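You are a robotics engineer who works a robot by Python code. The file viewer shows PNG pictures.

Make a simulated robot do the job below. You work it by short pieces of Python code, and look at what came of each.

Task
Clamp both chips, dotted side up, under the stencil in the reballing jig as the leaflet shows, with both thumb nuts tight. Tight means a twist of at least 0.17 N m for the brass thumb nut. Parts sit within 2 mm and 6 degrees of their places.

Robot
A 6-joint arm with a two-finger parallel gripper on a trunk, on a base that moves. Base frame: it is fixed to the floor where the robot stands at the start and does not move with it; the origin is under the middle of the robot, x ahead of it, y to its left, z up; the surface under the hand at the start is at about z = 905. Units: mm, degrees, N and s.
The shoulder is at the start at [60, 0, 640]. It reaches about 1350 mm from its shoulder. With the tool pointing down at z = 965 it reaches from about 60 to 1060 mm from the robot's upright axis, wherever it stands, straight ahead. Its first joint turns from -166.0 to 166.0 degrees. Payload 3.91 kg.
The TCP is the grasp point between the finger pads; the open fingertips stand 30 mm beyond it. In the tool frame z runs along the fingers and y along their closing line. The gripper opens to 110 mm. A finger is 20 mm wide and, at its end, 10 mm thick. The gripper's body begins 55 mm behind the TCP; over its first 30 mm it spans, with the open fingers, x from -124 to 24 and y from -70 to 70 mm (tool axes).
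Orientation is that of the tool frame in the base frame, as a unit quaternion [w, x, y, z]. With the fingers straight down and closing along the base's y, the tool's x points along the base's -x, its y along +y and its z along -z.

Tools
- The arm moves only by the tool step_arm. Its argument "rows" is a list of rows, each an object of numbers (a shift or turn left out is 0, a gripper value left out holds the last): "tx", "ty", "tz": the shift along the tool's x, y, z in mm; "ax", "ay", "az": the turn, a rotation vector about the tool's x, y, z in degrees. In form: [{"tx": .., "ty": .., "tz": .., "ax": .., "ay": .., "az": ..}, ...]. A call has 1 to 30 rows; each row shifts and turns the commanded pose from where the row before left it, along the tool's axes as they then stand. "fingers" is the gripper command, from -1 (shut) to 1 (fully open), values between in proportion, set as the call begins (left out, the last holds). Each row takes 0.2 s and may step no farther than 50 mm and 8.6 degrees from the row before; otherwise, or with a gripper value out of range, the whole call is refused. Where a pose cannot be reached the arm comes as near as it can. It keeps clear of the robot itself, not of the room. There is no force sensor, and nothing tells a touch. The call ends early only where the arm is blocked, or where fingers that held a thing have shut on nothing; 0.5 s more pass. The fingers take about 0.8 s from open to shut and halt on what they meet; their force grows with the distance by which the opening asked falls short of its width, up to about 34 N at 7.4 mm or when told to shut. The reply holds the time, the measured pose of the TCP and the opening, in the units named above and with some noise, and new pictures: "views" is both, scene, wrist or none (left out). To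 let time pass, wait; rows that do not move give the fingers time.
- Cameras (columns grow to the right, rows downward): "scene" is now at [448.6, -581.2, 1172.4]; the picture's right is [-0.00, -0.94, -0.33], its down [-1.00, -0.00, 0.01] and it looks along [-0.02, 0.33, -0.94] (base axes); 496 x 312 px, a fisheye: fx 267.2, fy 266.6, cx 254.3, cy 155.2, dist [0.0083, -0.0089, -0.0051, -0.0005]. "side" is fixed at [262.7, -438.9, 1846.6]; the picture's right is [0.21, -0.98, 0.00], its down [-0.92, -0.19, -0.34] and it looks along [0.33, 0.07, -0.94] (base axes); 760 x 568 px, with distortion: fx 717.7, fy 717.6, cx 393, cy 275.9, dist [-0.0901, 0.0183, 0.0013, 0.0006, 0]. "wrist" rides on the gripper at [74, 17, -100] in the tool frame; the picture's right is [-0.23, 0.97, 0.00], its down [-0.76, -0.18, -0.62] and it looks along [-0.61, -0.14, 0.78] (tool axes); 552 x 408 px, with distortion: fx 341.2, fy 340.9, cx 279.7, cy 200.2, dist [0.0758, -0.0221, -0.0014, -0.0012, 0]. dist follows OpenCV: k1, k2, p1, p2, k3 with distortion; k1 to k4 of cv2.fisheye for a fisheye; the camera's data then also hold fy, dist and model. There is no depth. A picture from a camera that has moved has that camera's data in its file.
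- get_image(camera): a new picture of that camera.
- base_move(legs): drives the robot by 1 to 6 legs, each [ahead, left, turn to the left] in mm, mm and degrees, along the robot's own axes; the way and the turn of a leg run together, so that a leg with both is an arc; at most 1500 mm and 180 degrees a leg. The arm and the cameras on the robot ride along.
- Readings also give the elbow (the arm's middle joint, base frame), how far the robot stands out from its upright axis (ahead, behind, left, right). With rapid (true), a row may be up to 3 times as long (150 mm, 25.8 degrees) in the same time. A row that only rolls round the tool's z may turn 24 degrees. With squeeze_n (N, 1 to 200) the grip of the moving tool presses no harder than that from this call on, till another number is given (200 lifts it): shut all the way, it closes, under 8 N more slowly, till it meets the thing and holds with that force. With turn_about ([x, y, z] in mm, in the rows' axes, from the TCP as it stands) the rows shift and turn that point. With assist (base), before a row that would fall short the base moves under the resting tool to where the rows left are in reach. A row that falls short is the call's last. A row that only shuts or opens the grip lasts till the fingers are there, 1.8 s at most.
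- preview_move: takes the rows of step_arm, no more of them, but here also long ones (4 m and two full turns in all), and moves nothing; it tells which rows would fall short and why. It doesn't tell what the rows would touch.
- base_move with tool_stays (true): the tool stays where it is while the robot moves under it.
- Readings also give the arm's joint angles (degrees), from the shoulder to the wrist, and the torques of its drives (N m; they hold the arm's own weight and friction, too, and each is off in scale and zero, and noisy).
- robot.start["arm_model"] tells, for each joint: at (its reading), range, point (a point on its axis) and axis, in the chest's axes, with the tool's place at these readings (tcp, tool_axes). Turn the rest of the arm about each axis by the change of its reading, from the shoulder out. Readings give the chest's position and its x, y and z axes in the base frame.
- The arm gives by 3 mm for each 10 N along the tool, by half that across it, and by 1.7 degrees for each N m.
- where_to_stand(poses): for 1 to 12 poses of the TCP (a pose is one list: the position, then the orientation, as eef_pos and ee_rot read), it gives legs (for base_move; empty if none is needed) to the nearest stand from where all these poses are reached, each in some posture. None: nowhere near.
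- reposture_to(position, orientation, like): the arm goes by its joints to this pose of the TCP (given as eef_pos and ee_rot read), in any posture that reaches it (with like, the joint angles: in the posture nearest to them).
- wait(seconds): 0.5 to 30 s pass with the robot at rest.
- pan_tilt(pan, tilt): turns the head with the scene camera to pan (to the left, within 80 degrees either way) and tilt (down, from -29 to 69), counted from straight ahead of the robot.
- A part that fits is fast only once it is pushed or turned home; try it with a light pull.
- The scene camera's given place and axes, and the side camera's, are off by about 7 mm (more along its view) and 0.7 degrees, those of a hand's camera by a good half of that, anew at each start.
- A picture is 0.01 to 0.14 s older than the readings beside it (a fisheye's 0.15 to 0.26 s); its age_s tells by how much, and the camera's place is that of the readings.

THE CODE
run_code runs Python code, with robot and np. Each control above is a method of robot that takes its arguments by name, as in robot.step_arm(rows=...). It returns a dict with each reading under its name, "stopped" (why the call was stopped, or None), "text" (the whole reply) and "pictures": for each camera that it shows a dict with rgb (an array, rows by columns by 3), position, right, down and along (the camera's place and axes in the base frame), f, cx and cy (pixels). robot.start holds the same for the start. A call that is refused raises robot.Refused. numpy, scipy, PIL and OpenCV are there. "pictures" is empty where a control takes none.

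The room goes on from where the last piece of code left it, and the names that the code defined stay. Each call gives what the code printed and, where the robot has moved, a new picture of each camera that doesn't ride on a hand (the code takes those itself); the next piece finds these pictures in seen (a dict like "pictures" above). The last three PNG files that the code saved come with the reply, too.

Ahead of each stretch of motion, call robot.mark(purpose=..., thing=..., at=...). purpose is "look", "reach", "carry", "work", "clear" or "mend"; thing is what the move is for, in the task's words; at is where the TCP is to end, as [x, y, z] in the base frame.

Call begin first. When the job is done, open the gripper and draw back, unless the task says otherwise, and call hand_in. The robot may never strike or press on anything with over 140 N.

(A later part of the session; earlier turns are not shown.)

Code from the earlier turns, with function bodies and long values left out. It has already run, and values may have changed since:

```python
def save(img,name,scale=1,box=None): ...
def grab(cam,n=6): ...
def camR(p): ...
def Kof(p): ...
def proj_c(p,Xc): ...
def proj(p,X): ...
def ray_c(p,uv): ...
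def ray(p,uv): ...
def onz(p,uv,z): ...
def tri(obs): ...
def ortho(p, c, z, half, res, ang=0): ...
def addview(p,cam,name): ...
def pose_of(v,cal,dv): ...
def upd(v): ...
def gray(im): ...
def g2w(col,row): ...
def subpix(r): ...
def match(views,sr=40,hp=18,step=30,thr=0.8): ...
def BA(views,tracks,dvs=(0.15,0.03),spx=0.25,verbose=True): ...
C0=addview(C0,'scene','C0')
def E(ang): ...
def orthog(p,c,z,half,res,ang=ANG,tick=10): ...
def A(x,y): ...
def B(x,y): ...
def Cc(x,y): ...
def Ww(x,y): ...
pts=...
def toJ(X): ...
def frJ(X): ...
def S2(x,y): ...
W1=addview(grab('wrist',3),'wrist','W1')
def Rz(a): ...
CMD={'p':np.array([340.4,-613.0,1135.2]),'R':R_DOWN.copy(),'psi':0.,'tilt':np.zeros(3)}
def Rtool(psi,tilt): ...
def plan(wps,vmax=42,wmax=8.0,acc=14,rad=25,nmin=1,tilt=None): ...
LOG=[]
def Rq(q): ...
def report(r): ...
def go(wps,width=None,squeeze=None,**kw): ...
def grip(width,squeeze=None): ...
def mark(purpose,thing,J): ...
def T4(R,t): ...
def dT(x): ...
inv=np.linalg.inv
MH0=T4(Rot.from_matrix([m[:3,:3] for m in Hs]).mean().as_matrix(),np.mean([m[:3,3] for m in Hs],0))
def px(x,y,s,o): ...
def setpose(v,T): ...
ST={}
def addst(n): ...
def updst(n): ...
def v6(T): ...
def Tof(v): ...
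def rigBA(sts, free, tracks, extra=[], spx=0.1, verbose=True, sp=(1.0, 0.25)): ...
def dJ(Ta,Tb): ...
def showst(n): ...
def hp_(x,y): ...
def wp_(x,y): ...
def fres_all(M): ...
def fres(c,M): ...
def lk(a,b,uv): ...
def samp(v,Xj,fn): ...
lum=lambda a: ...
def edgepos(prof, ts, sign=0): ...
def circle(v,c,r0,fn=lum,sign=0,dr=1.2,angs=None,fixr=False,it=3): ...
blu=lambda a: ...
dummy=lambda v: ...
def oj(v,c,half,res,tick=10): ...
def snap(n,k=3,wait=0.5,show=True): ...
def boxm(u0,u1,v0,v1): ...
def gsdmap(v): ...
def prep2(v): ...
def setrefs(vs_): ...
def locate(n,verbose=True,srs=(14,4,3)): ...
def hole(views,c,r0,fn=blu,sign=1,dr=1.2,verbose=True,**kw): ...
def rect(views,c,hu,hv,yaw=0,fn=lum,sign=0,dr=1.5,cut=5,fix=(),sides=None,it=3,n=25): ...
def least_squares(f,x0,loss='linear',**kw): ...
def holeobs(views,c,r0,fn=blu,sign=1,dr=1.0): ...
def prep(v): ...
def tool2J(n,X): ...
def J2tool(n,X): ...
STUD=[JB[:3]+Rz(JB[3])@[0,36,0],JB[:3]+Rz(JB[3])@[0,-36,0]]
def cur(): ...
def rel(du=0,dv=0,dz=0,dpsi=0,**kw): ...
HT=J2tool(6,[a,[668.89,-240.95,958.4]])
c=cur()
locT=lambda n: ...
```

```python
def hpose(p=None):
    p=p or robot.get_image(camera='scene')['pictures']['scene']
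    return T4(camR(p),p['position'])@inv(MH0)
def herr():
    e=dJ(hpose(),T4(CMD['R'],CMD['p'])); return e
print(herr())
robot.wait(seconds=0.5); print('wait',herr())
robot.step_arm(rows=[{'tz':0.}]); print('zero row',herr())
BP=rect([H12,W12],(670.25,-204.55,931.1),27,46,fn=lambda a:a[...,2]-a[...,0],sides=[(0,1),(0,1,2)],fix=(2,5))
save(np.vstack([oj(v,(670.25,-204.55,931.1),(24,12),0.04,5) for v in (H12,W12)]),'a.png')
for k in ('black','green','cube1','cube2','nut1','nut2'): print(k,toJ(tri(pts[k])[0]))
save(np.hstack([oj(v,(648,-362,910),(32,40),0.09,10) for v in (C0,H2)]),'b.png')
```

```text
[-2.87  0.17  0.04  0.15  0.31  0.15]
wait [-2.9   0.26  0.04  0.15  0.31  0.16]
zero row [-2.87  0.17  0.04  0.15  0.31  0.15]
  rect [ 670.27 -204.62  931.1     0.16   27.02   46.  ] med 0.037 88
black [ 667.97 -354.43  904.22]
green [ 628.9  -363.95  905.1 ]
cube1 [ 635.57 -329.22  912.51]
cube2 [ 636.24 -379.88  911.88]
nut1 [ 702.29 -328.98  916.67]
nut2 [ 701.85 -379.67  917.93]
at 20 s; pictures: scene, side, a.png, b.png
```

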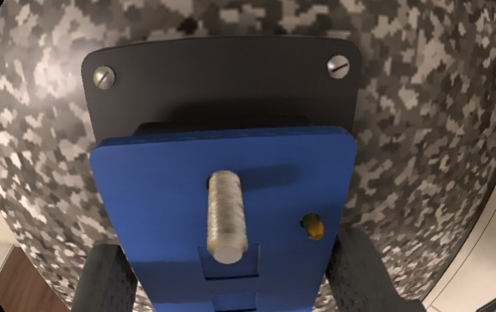

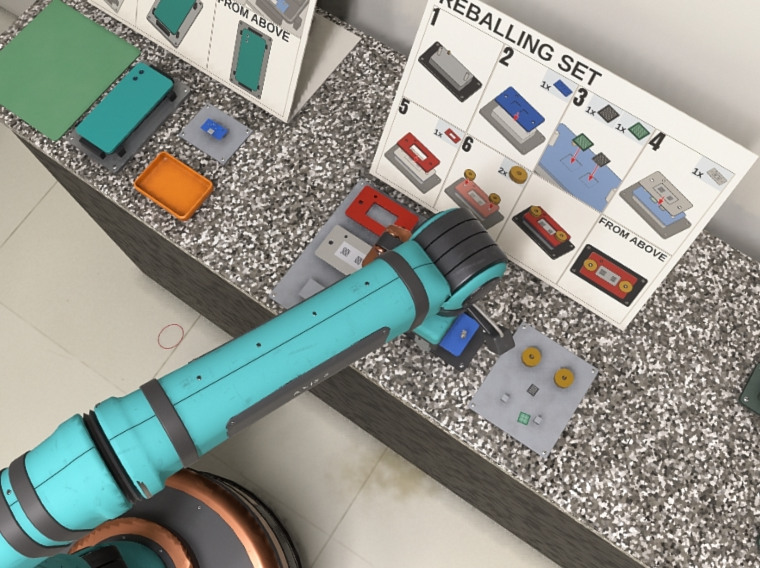

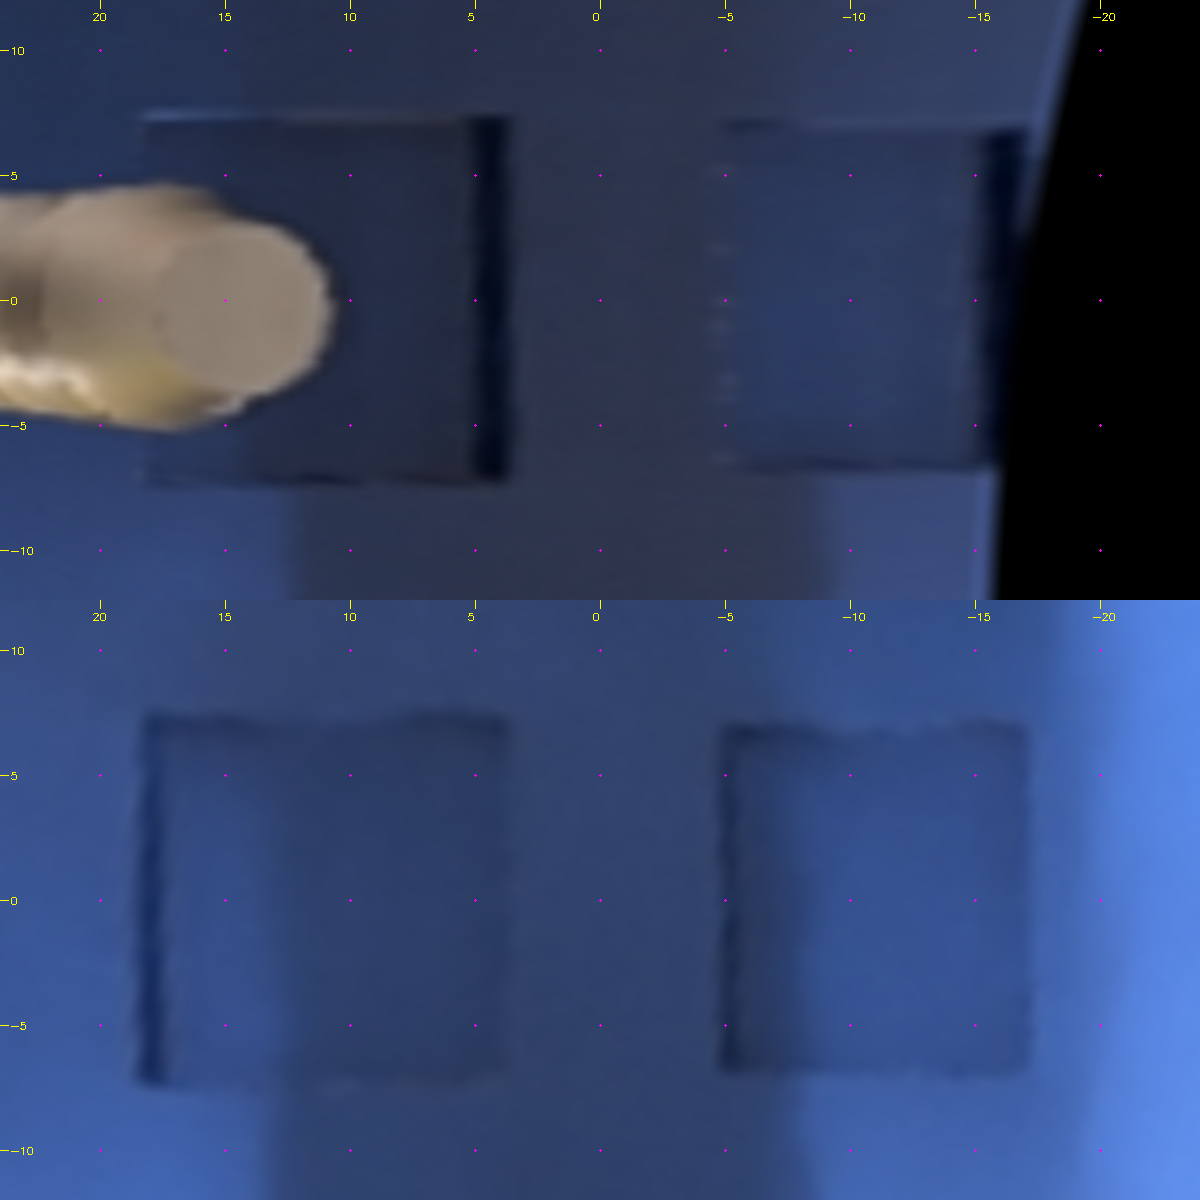

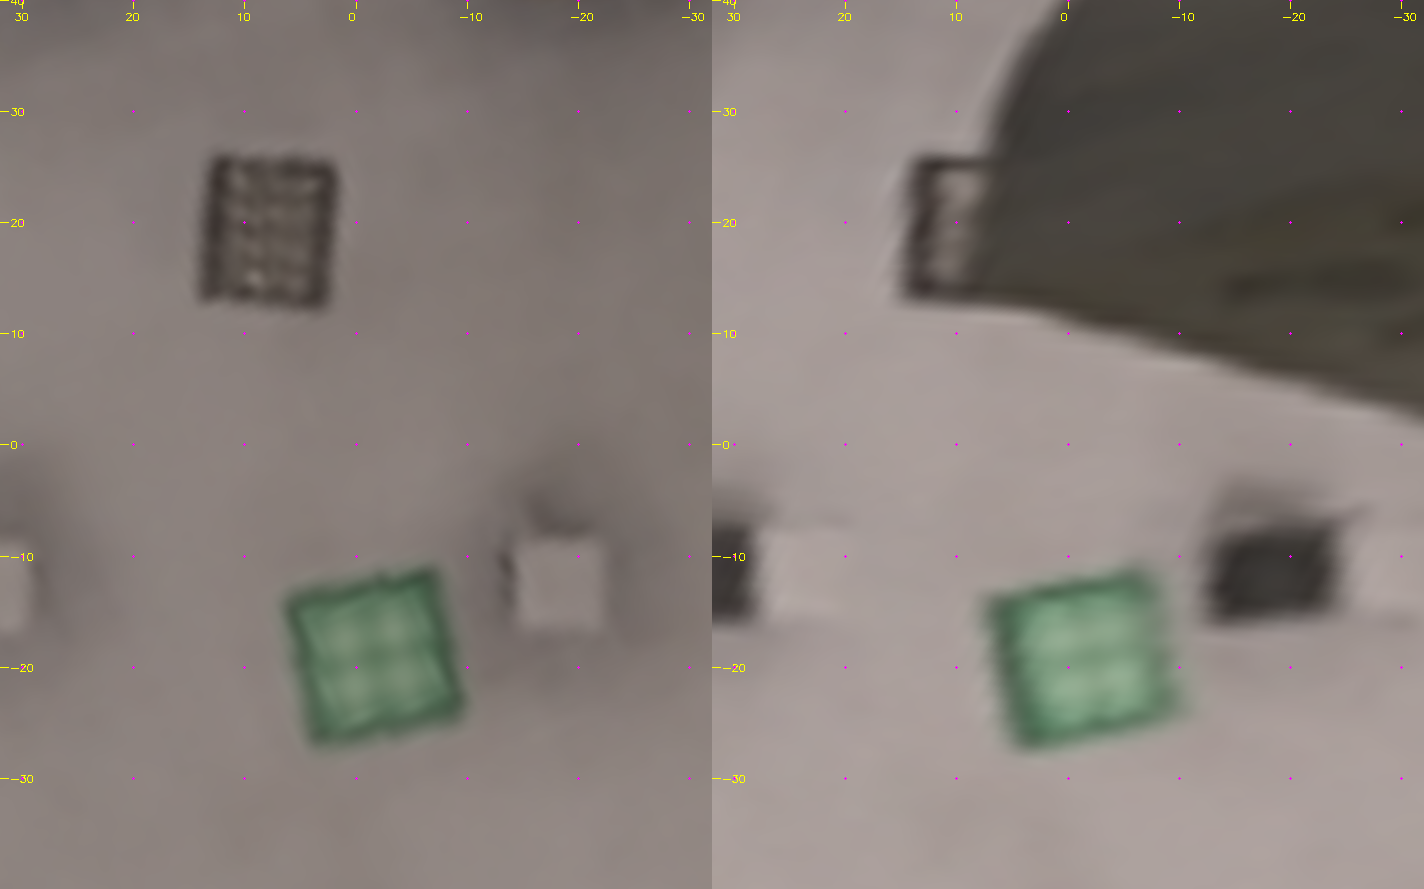

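```python
go([(672.6,-204,966,67.15),(672.6,-212,985,67)],rad=10,acc=10)
mark('reach','black chip',(667,-354.2,939))
go([(671.5,-320,992,63.5),(669.5,-353.5,975,62.5),(669.5,-353.5,947,62.5)],width=22,rad=25,acc=10,vmax=36,tilt=frJ([-0.1,-0.1,0]))
snap(13); locate(13)
```

```text
t 21.2 stopped None cmd [ 672.6 -212.   985. ] 67.0 read [ 669.04 -211.28  986.  ] rot err [0.25 0.22 0.32] grip 62.3
  q [44.0, 5.9, 0.0, 92.2, 0.1, 82.2, -111.4] tau [0.24, -34.31, -0.77, -22.23, 0.11, 0.1, 0.23] head [-6.5, 29.7]
   ["joints allow a turn about the tool's z of: [280.0, -60.0]"]
t 23.3 stopped None cmd [ 669.5 -353.5  947. ] 62.5 read [ 667.77 -350.33  946.9 ] rot err [-0.02  0.33  0.27] grip 22.2
  q [54.4, 11.9, 0.0, 88.7, -0.2, 79.2, -117.1] tau [0.41, -40.71, -0.75, -22.35, 0.12, 0.01, 0.22] head [-6.5, 29.7]
   ["joints allow a turn about the tool's z of: [290.0, -50.0]"]
t 23.8 stopped None cmd [ 669.5 -353.5  947. ] 62.5 read [ 667.52 -350.    947.9 ] rot err [-0.02  0.33  0.27] grip 22.2
  q [54.4, 11.9, 0.0, 88.8, -0.1, 79.2, -117.2] tau [-0.4, -39.94, -0.68, -22.7, 0.16, 0.11, 0.17] head [-6.5, 29.7]
pts 207 244 med 0.44 sig [0.02 0.02 0.01 0.01 0.01 0.01]
13 tcp [ 667.03 -350.45  946.99] tip [ 667.   -350.52  916.99] rot [-0.14  0.07  0.22] psi 62.5
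    -cmd [-2.47  3.05 -0.01 -0.04  0.17  0.22] -read [-0.49 -0.45 -0.91 -0.02 -0.16 -0.05] 
    -w [ 0.75 -0.74  0.61  0.01 -0.14 -0.03] -h [ 0.02 -0.7   0.51 -0.02 -0.1  -0.02]
at 24 s; pictures: scene, side, h.png, w.png
```

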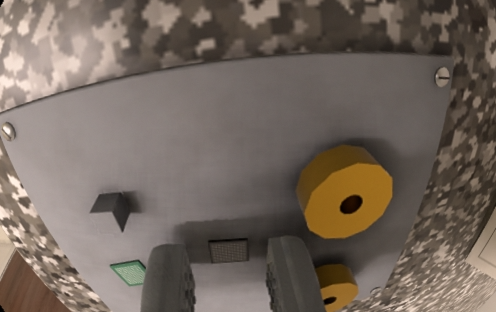

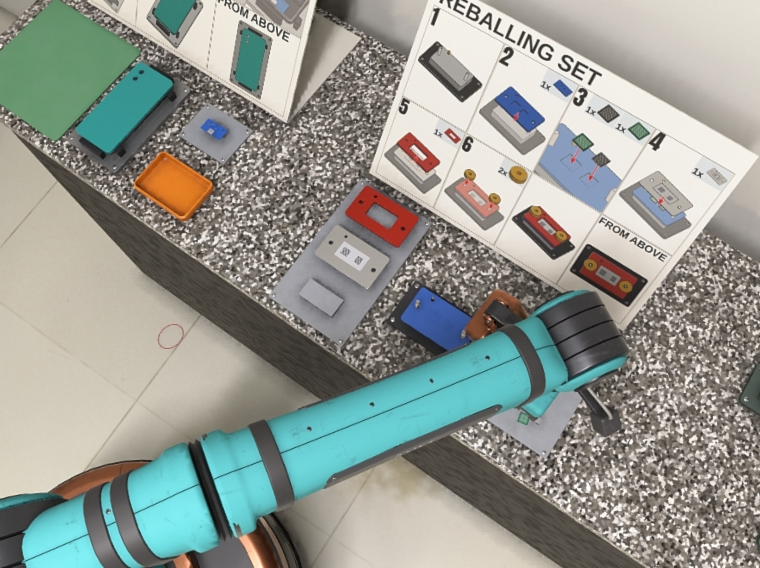

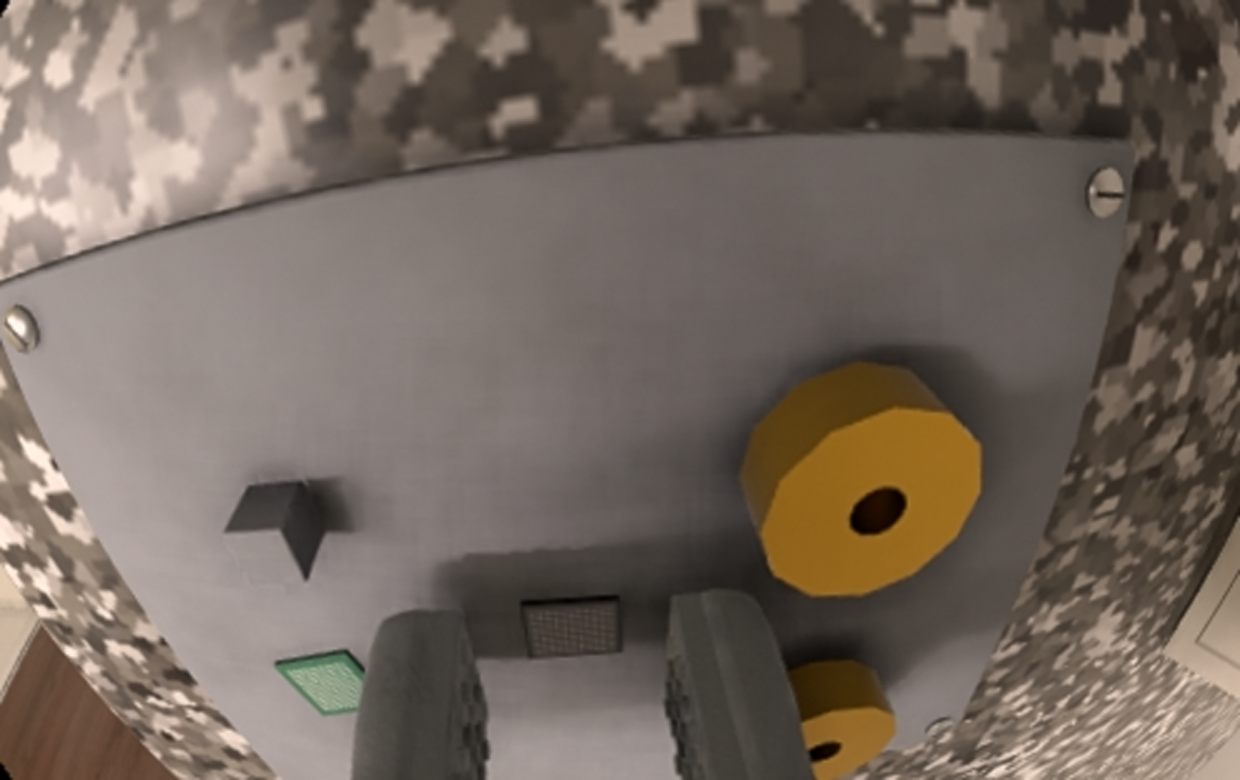

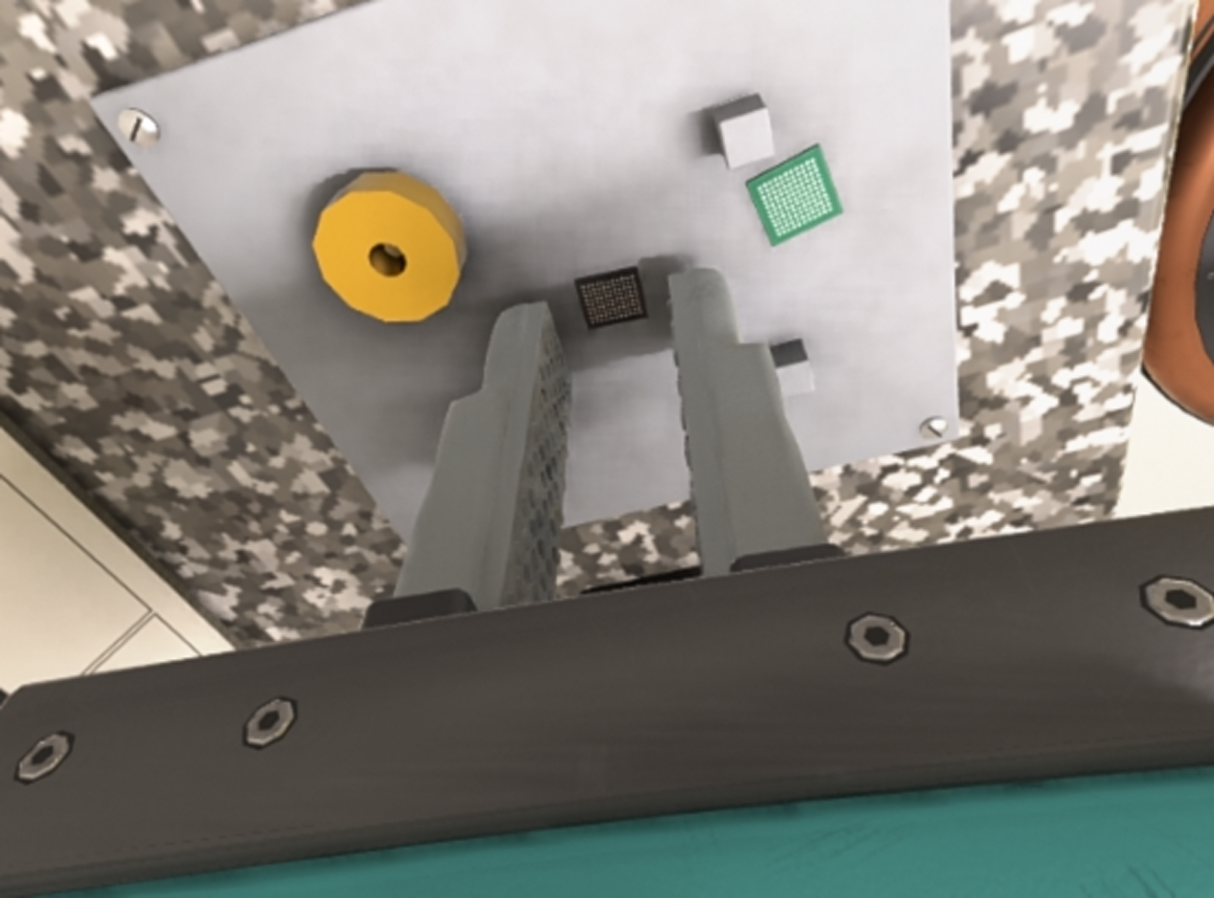

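```python
ims=[np.hstack([oj(v,c,(11,11),0.035,5) for v in (H13,W13)]) for c in ((667,-354.2,910.2),(629,-363.7,910.2))]
ims[0]=np.clip(ims[0]*1.7,0,255).astype(np.uint8)
save(np.vstack(ims),'a.png')
red=lambda a:a[...,0]
print(circle(H13,(702,-329,922),3.2,red,1,dr=2)); print(circle(W13,(702,-379,922),3.2,red,1,dr=2))
N1=hole([H13,W1,C0],(702,-329,922),3.2,red,1,dr=2); N2=hole([H13,W13],(702,-379,922),3.2,red,1,dr=2)
```

```text
(array([ 700.93, -329.29,  922.  ]), np.float64(3.1501634528591786), 0.028901713311902062)
(array([ 700.97, -379.02,  922.  ]), np.float64(3.1484864201829086), 0.020318716298381424)
  hole [ 700.71 -329.07  922.25] [(3.12, 0.028), (2.88, 0.027), (2.96, 0.042)] [array([-0.3,  0.1]), array([ 0., -0.]), array([-0. , -0.1])]
  hole [ 701.14 -379.01  922.11] [(2.8, 0.133), (3.15, 0.02)] [array([-0.5, -0.1]), array([-0.5,  0.2])]
at 24 s; pictures: a.png
```

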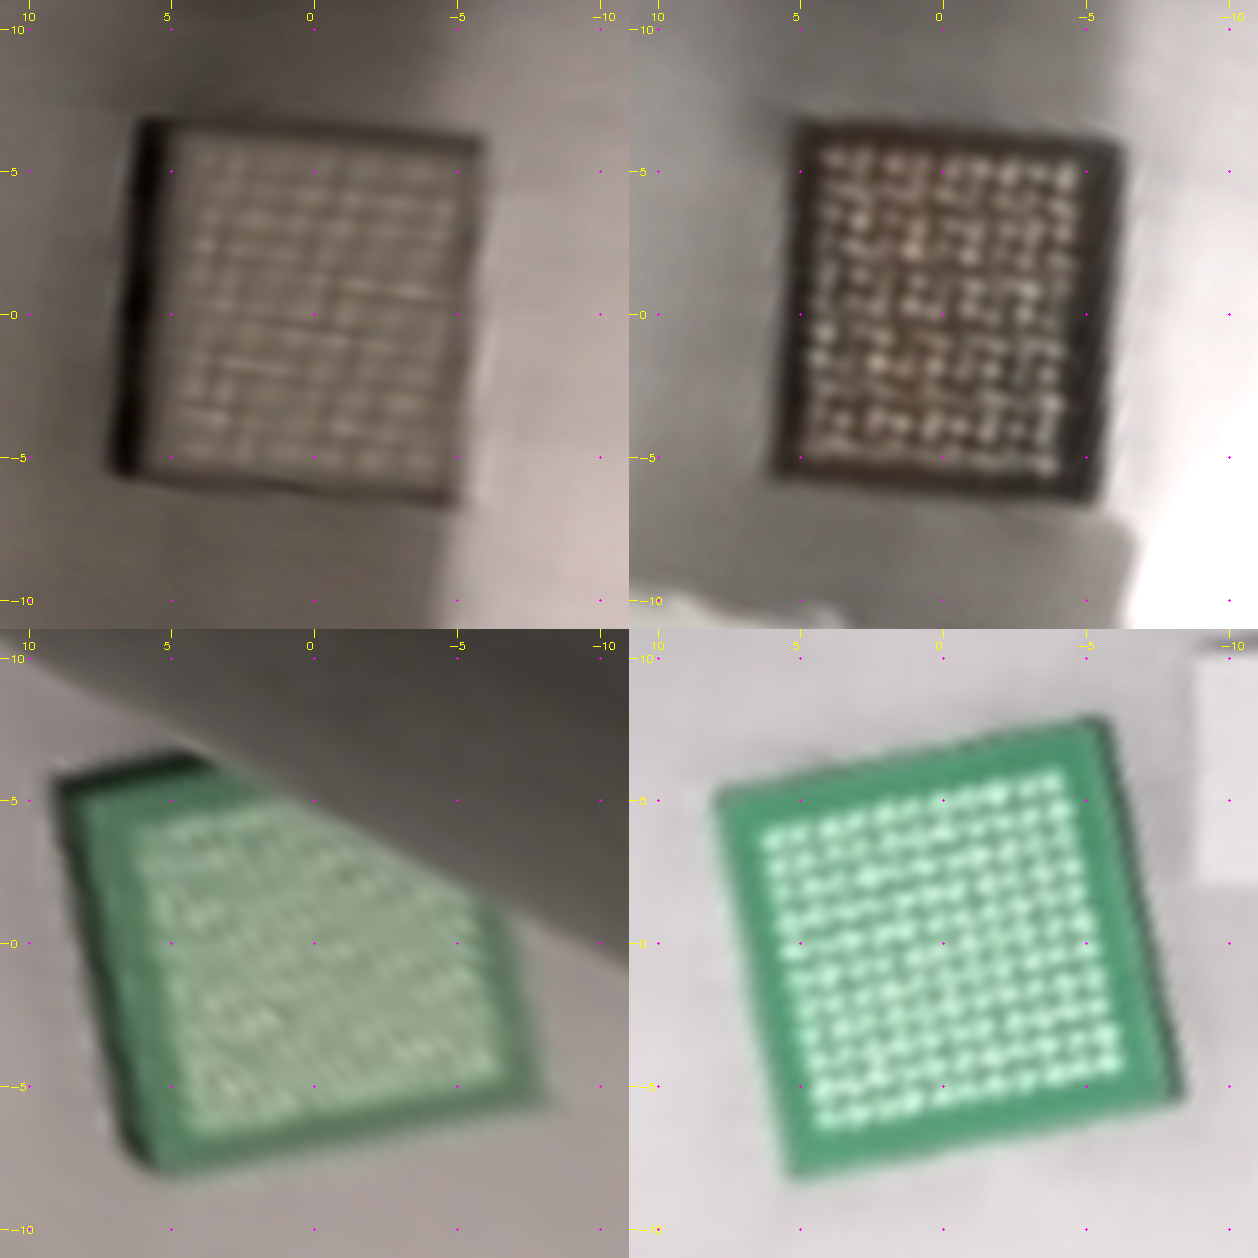

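```python
c=cur()
go([c+[0.1,-3.7,-5,0.05],c+[0.1,-3.7,-8.5,0.05]],vmax=4,acc=2.5,rad=2)
snap(14); locate(14,srs=(8,3))
```

```text
t 25.0 stopped None cmd [ 669.6 -357.2  938.5] 62.55 read [ 670.07 -356.52  939.2 ] rot err [-0.02  0.33  0.28] grip 22.2
  q [54.8, 12.4, 0.0, 88.9, -0.1, 78.6, -117.5] tau [0.43, -40.61, -0.66, -22.49, 0.18, -0.02, 0.22] head [-6.5, 29.7]
   ["joints allow a turn about the tool's z of: [290.0, -50.0]"]
t 25.5 stopped None cmd [ 669.6 -357.2  938.5] 62.55 read [ 669.98 -356.56  939.2 ] rot err [-0.02  0.33  0.22] grip 22.2
  q [54.8, 12.4, 0.0, 88.9, -0.1, 78.6, -117.5] tau [-0.15, -41.18, -0.12, -22.35, 0.12, 0.08, 0.24] head [-6.5, 29.7]
pts 113 200 med 0.42 sig [0.02 0.02 0.01 0.01 0.01 0.01]
14 tcp [ 668.67 -356.64  939.44] tip [ 668.63 -356.71  909.44] rot [-0.13  0.08  0.18] psi 62.55
    -cmd [-0.93  0.56  0.94 -0.03  0.18  0.18] -read [-1.31 -0.08  0.24 -0.01 -0.15 -0.04] 
    -w [-0.43 -0.67  0.92  0.01 -0.07  0.01] -h [ 0.03 -0.75  0.47 -0.01 -0.1  -0.01]
at 26 s; pictures: scene, side, h.png, w.png
```

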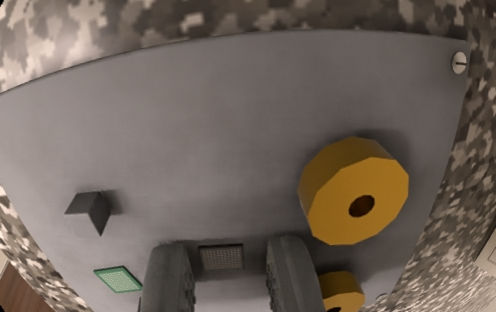

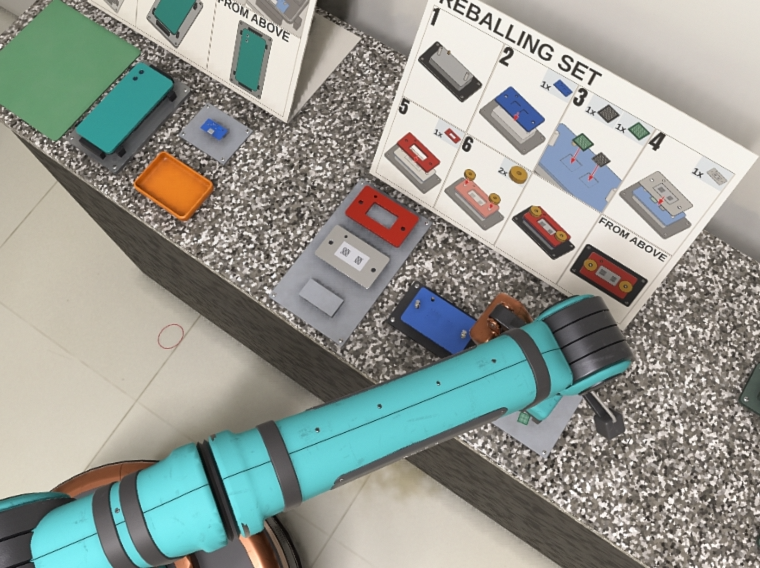

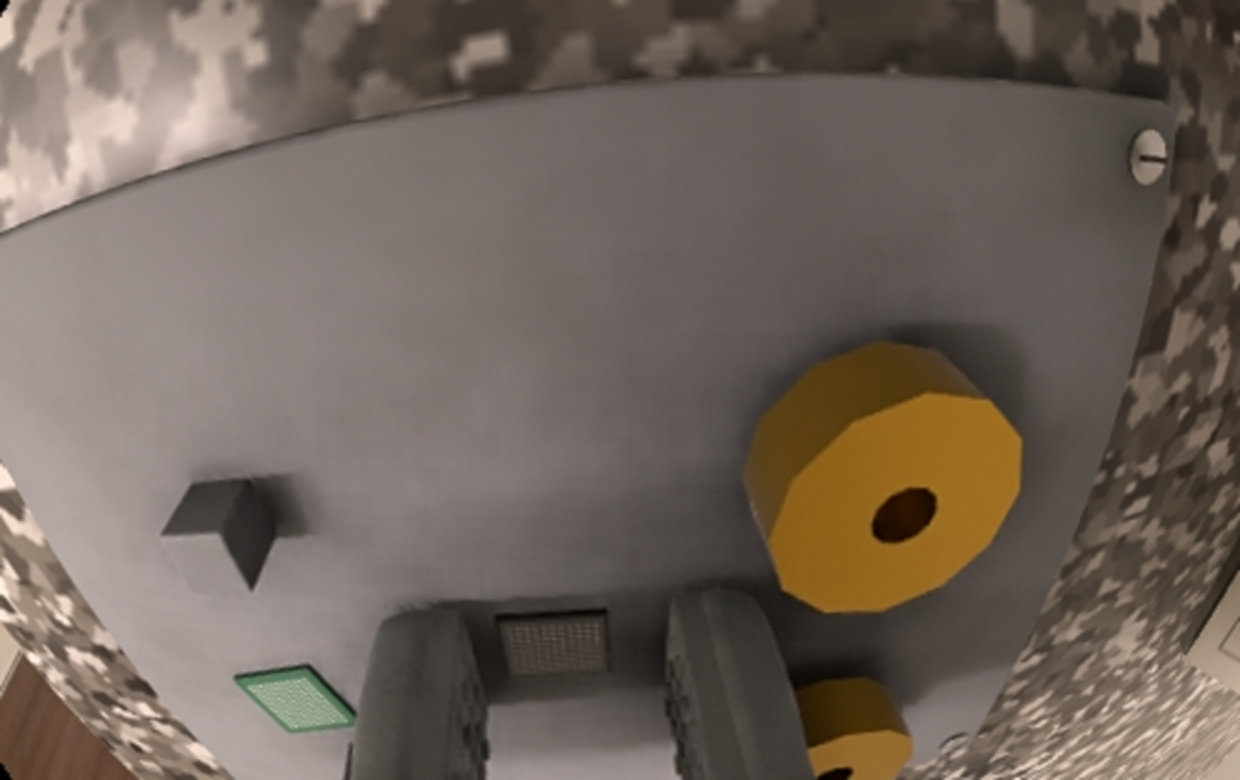

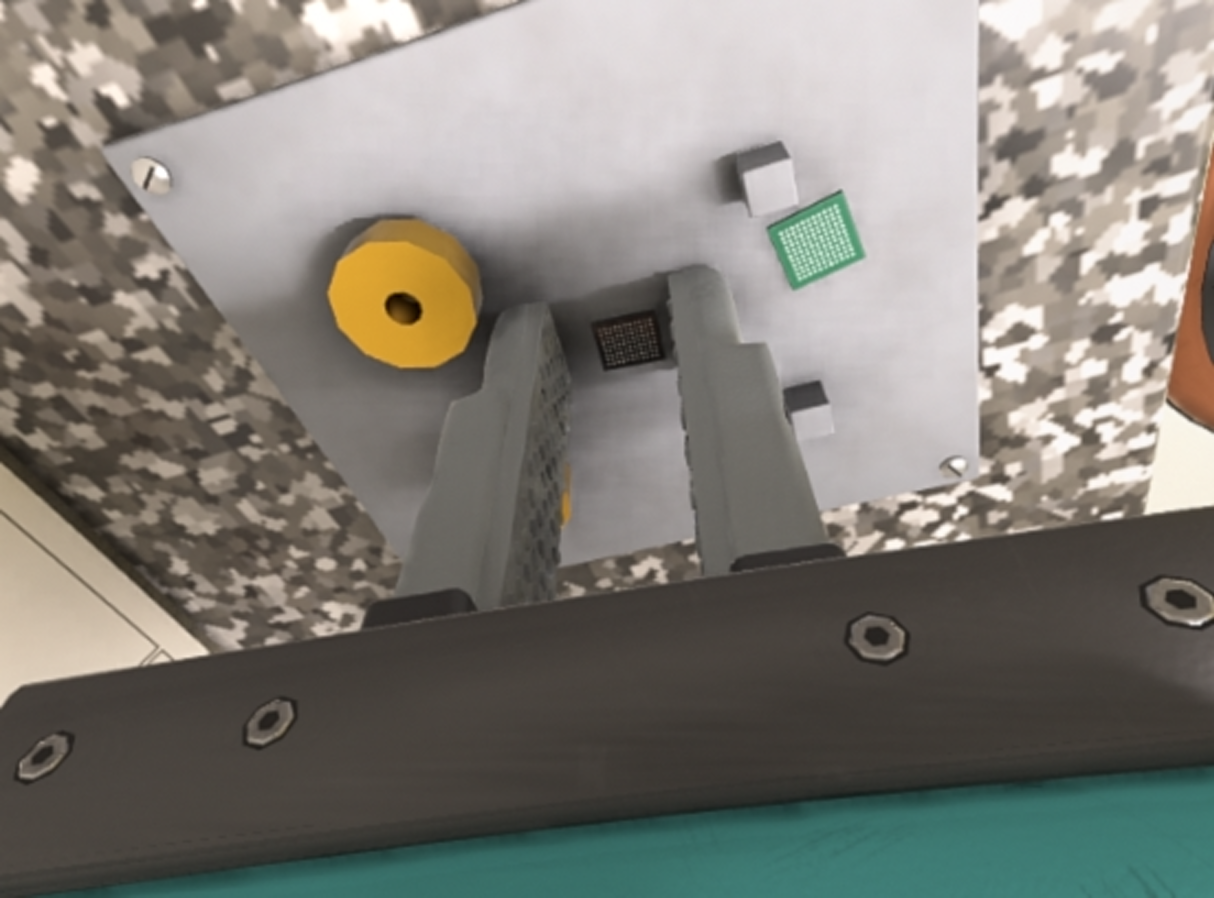

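```python
print(herr())
rel(0,0,-0.7); print(herr())
locT(15)
```

```text
[-0.96  1.3   0.48 -0.02  0.27  0.19]
t 25.9 stopped None cmd [ 669.6 -357.2  937.8] 62.55 read [ 670.11 -356.62  939.2 ] rot err [-0.02  0.33  0.28] grip 22.2
  q [54.8, 12.4, 0.0, 88.9, -0.1, 78.6, -117.5] tau [0.75, -39.89, -0.59, -22.23, 0.14, 0.0, 0.21] head [-6.5, 29.7]
   ["joints allow a turn about the tool's z of: [290.0, -50.0]"]
[-0.91  1.21  1.08 -0.02  0.27  0.19]
t 26.4 stopped None cmd [ 669.6 -357.2  937.8] 62.55 read [ 670.15 -356.71  939.2 ] rot err [-0.02  0.33  0.28] grip 22.1
  q [54.8, 12.4, 0.0, 88.8, -0.1, 78.6, -117.6] tau [0.66, -39.28, -0.65, -22.09, 0.02, -0.12, 0.21] head [-6.5, 29.7]
pts 113 202 med 0.44 sig [0.02 0.02 0.01 0.01 0.01 0.01]
15 tcp [ 668.77 -356.77  939.39] tip [ 668.75 -356.81  909.39] rot [-0.08  0.05  0.23] psi 62.55
    -cmd [-0.83  0.43  1.59  0.02  0.15  0.23] -read [-1.38 -0.06  0.19  0.04 -0.17 -0.06] 
    -w [-0.42 -0.66  0.98 -0.01 -0.07  0.  ] -h [-0.01 -0.71  0.48 -0.03 -0.1  -0.02]
at 26 s; pictures: scene, side
```

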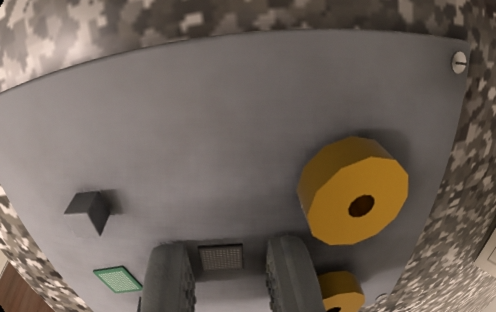

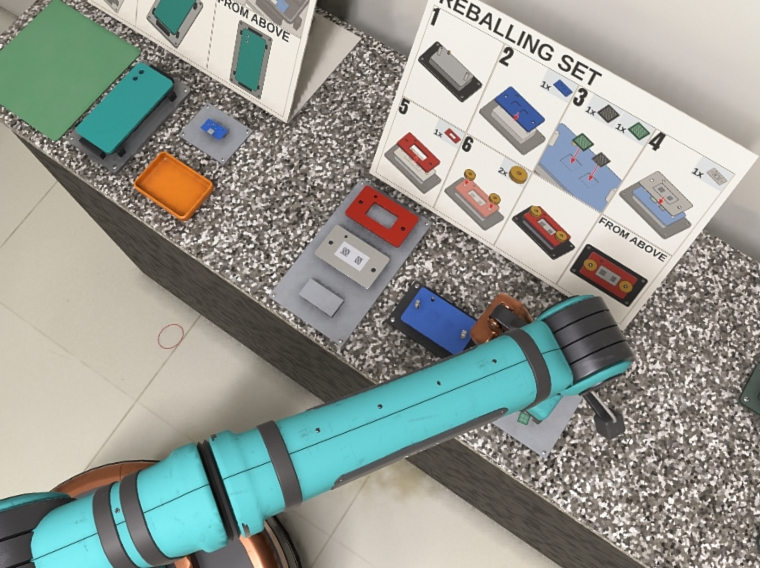

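```python
grip(0,squeeze=9)
snap(16); locate(16,srs=(8,3))
def tview(n,c=(0,0,29.2),half=(14,14),res=0.04,gain=1.5,views='hw'):
    X=tool2J(n,c); T=ST[n]['T']; ang=np.degrees(np.arctan2(-T[1,1],-T[0,1]))
    return np.hstack([np.clip(orthog(ST[n][k],frJ(X)[:2],X[2],half,res,ang,5)*gain,0,255).astype(np.uint8) for k in views])
save(tview(16),'a.png')
```

```text
t 27.5 stopped None cmd [ 669.6 -357.2  937.8] 62.55 read [ 668.44 -357.54  939.  ] rot err [ 0.17  0.19 -0.03] grip 12.3
  q [54.9, 12.5, 0.0, 88.8, 0.1, 78.7, -117.4] tau [0.02, -38.96, -0.46, -22.09, -0.05, -0.3, 0.24] head [-6.5, 29.7]
   ["joints allow a turn about the tool's z of: [290.0, -50.0]"]
t 28.0 stopped None cmd [ 669.6 -357.2  937.8] 62.55 read [ 668.53 -357.5   939.  ] rot err [ 0.23  0.29 -0.03] grip 12.3
  q [54.9, 12.5, 0.0, 88.8, 0.0, 78.7, -117.4] tau [-0.23, -38.89, -0.54, -22.09, 0.09, -0.26, 0.25] head [-6.5, 29.7]
pts 119 209 med 0.43 sig [0.02 0.02 0.01 0.01 0.01 0.01]
16 tcp [ 668.52 -357.48  939.37] tip [ 668.51 -357.45  909.37] rot [ 0.06  0.04 -0.08] psi 62.55
    -cmd [-1.08 -0.28  1.57  0.16  0.14 -0.08] -read [-0.01  0.02  0.37 -0.07 -0.15 -0.05] 
    -w [-0.05  0.05  0.12  0.03 -0.06  0.06] -h [ 0.01 -0.74  0.5  -0.02 -0.1  -0.01]
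at 28 s; pictures: scene, side, h.png, w.png, a.png
```

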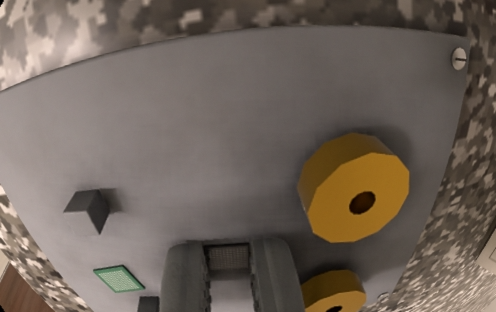

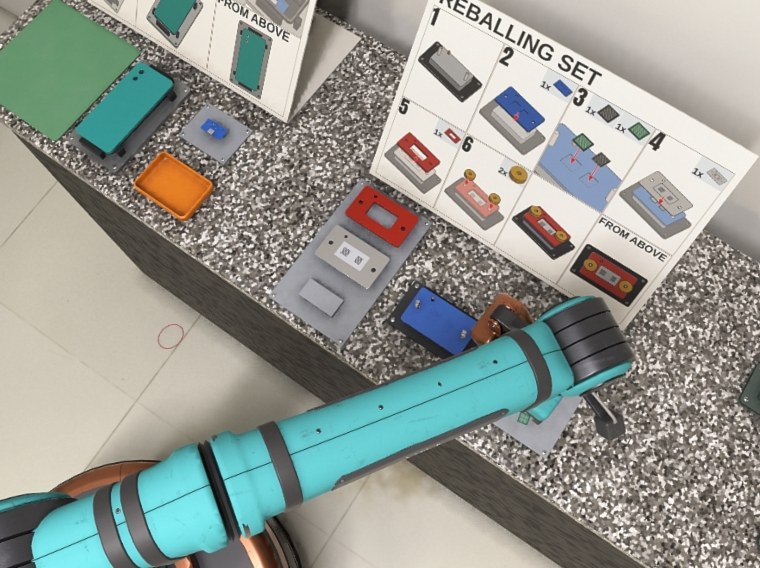

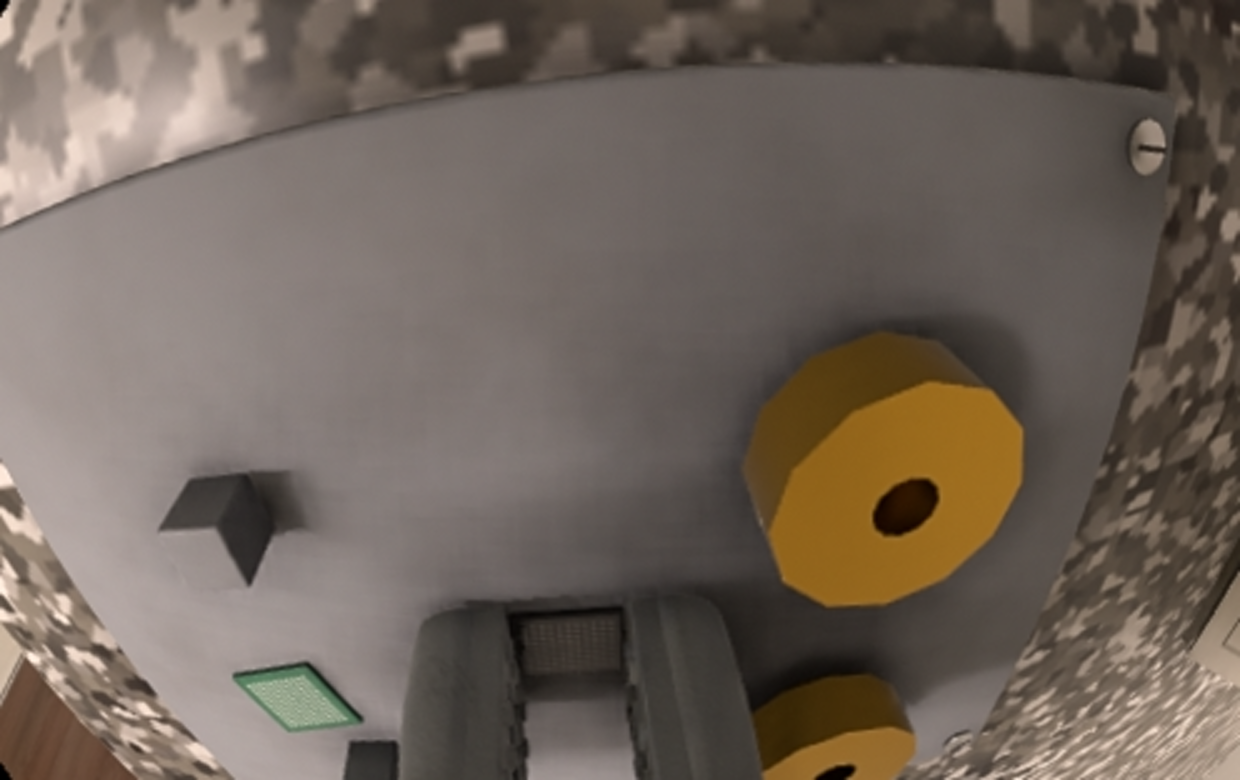

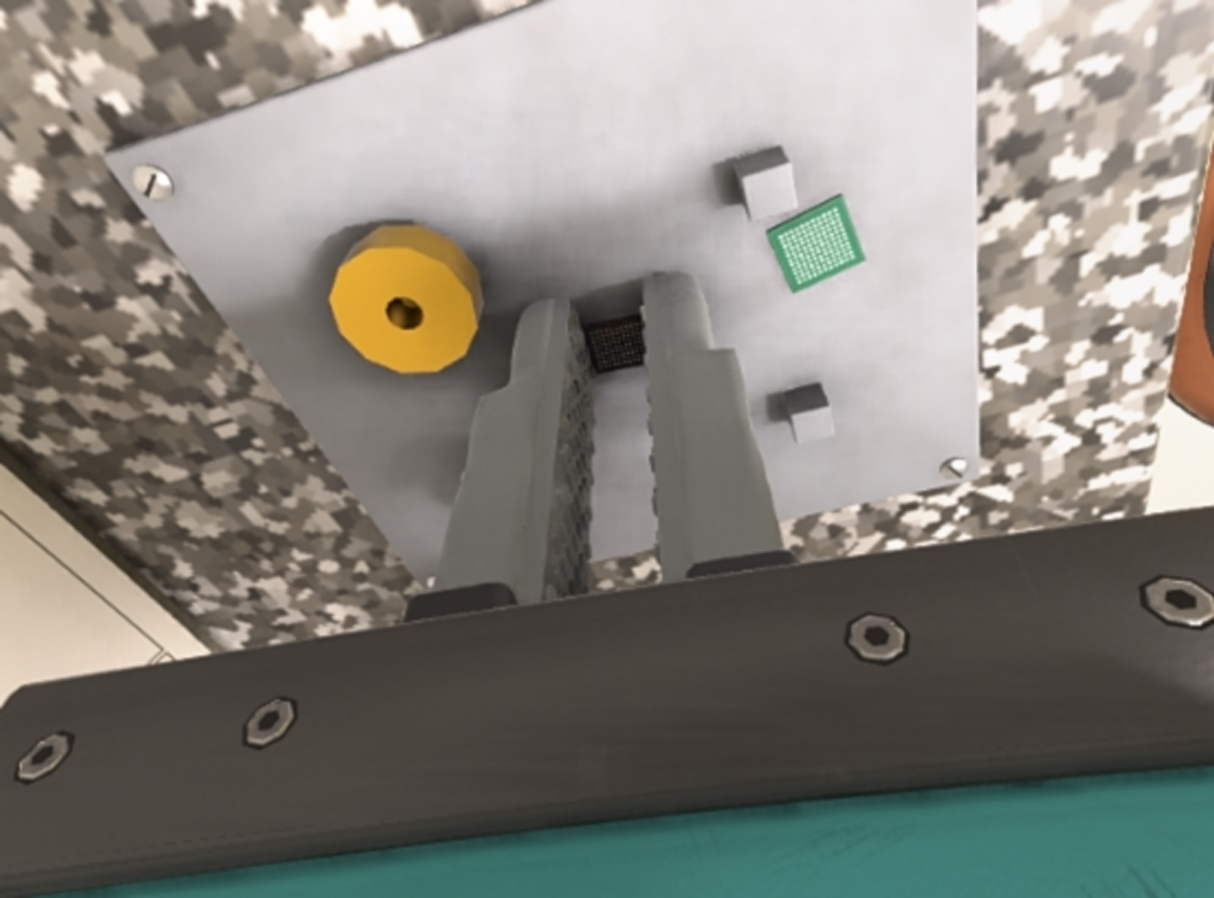

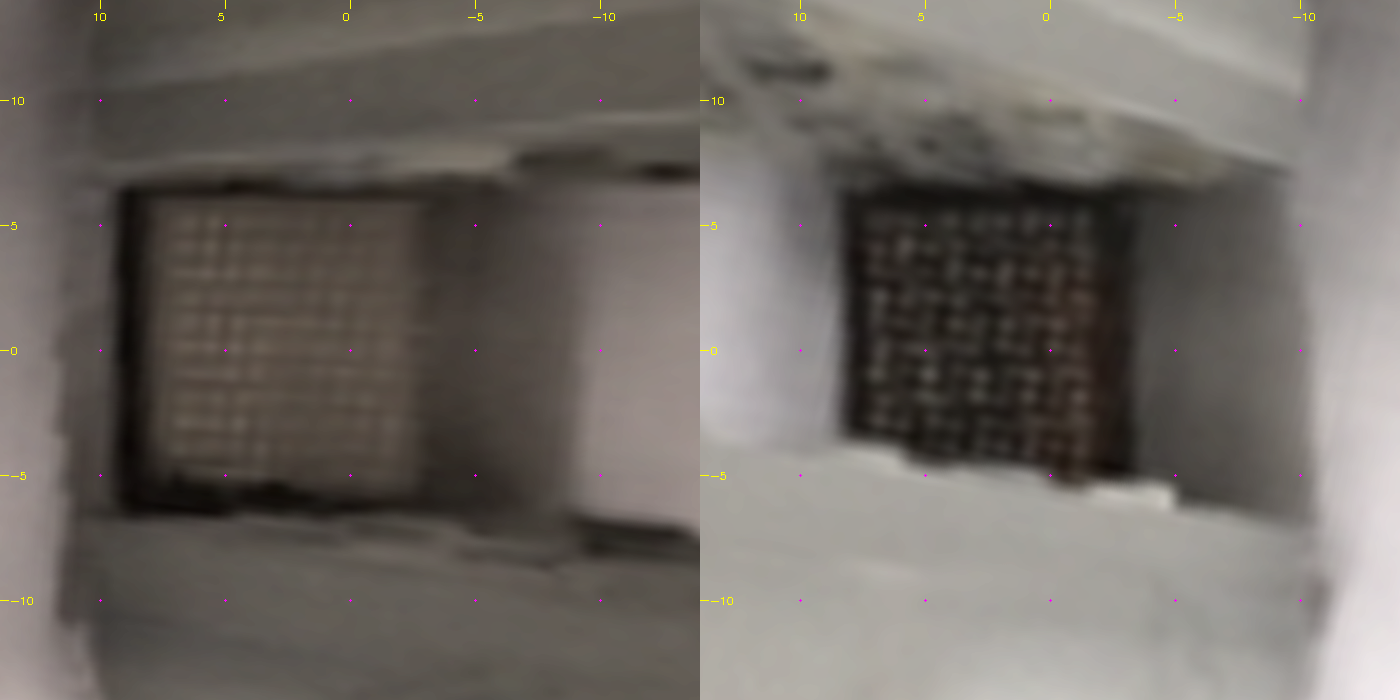

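```python
mark('carry','black chip',(670.2,-218.4,961.5))
go([(669.6,-356,994,62.55),(672.4,-218.4,994,67.0),(672.4,-218.4,964,67.0)],rad=25,acc=9,vmax=34)
snap(17); locate(17)
save(tview(17),'a.png')
```

```text
t 30.2 stopped None cmd [ 672.4 -218.4  964. ] 67.0 read [ 670.27 -219.56  965.1 ] rot err [-0.15  0.13 -0.16] grip 12.3
  q [44.5, 6.2, 0.0, 93.9, -0.3, 79.7, -111.3] tau [0.59, -34.15, -0.37, -22.2, 0.21, -0.04, 0.18] head [-6.5, 29.7]
   ["joints allow a turn about the tool's z of: [280.0, -60.0]"]
t 30.7 stopped None cmd [ 672.4 -218.4  964. ] 67.0 read [ 670.22 -219.69  964.9 ] rot err [-0.15  0.13 -0.16] grip 12.3
  q [44.5, 6.2, 0.0, 93.9, -0.3, 79.6, -111.3] tau [-0.28, -34.14, -0.59, -22.33, 0.17, 0.01, 0.23] head [-6.5, 29.7]
pts 648 557 med 0.55 sig [0.01 0.01 0.   0.   0.01 0.  ]
17 tcp [ 669.95 -219.15  965.97] tip [ 669.98 -219.32  935.97] rot [-0.31 -0.05 -0.21] psi 67.0
    -cmd [-2.45 -0.75  1.97 -0.21  0.05 -0.21] -read [-0.27  0.54  1.07 -0.06 -0.08 -0.05] 
    -w [ 0.93  0.   -0.83 -0.03 -0.01  0.04] -h [ 0.25 -0.61  0.55 -0.02 -0.11 -0.  ]
at 31 s; pictures: scene, side, h.png, w.png, a.png
```

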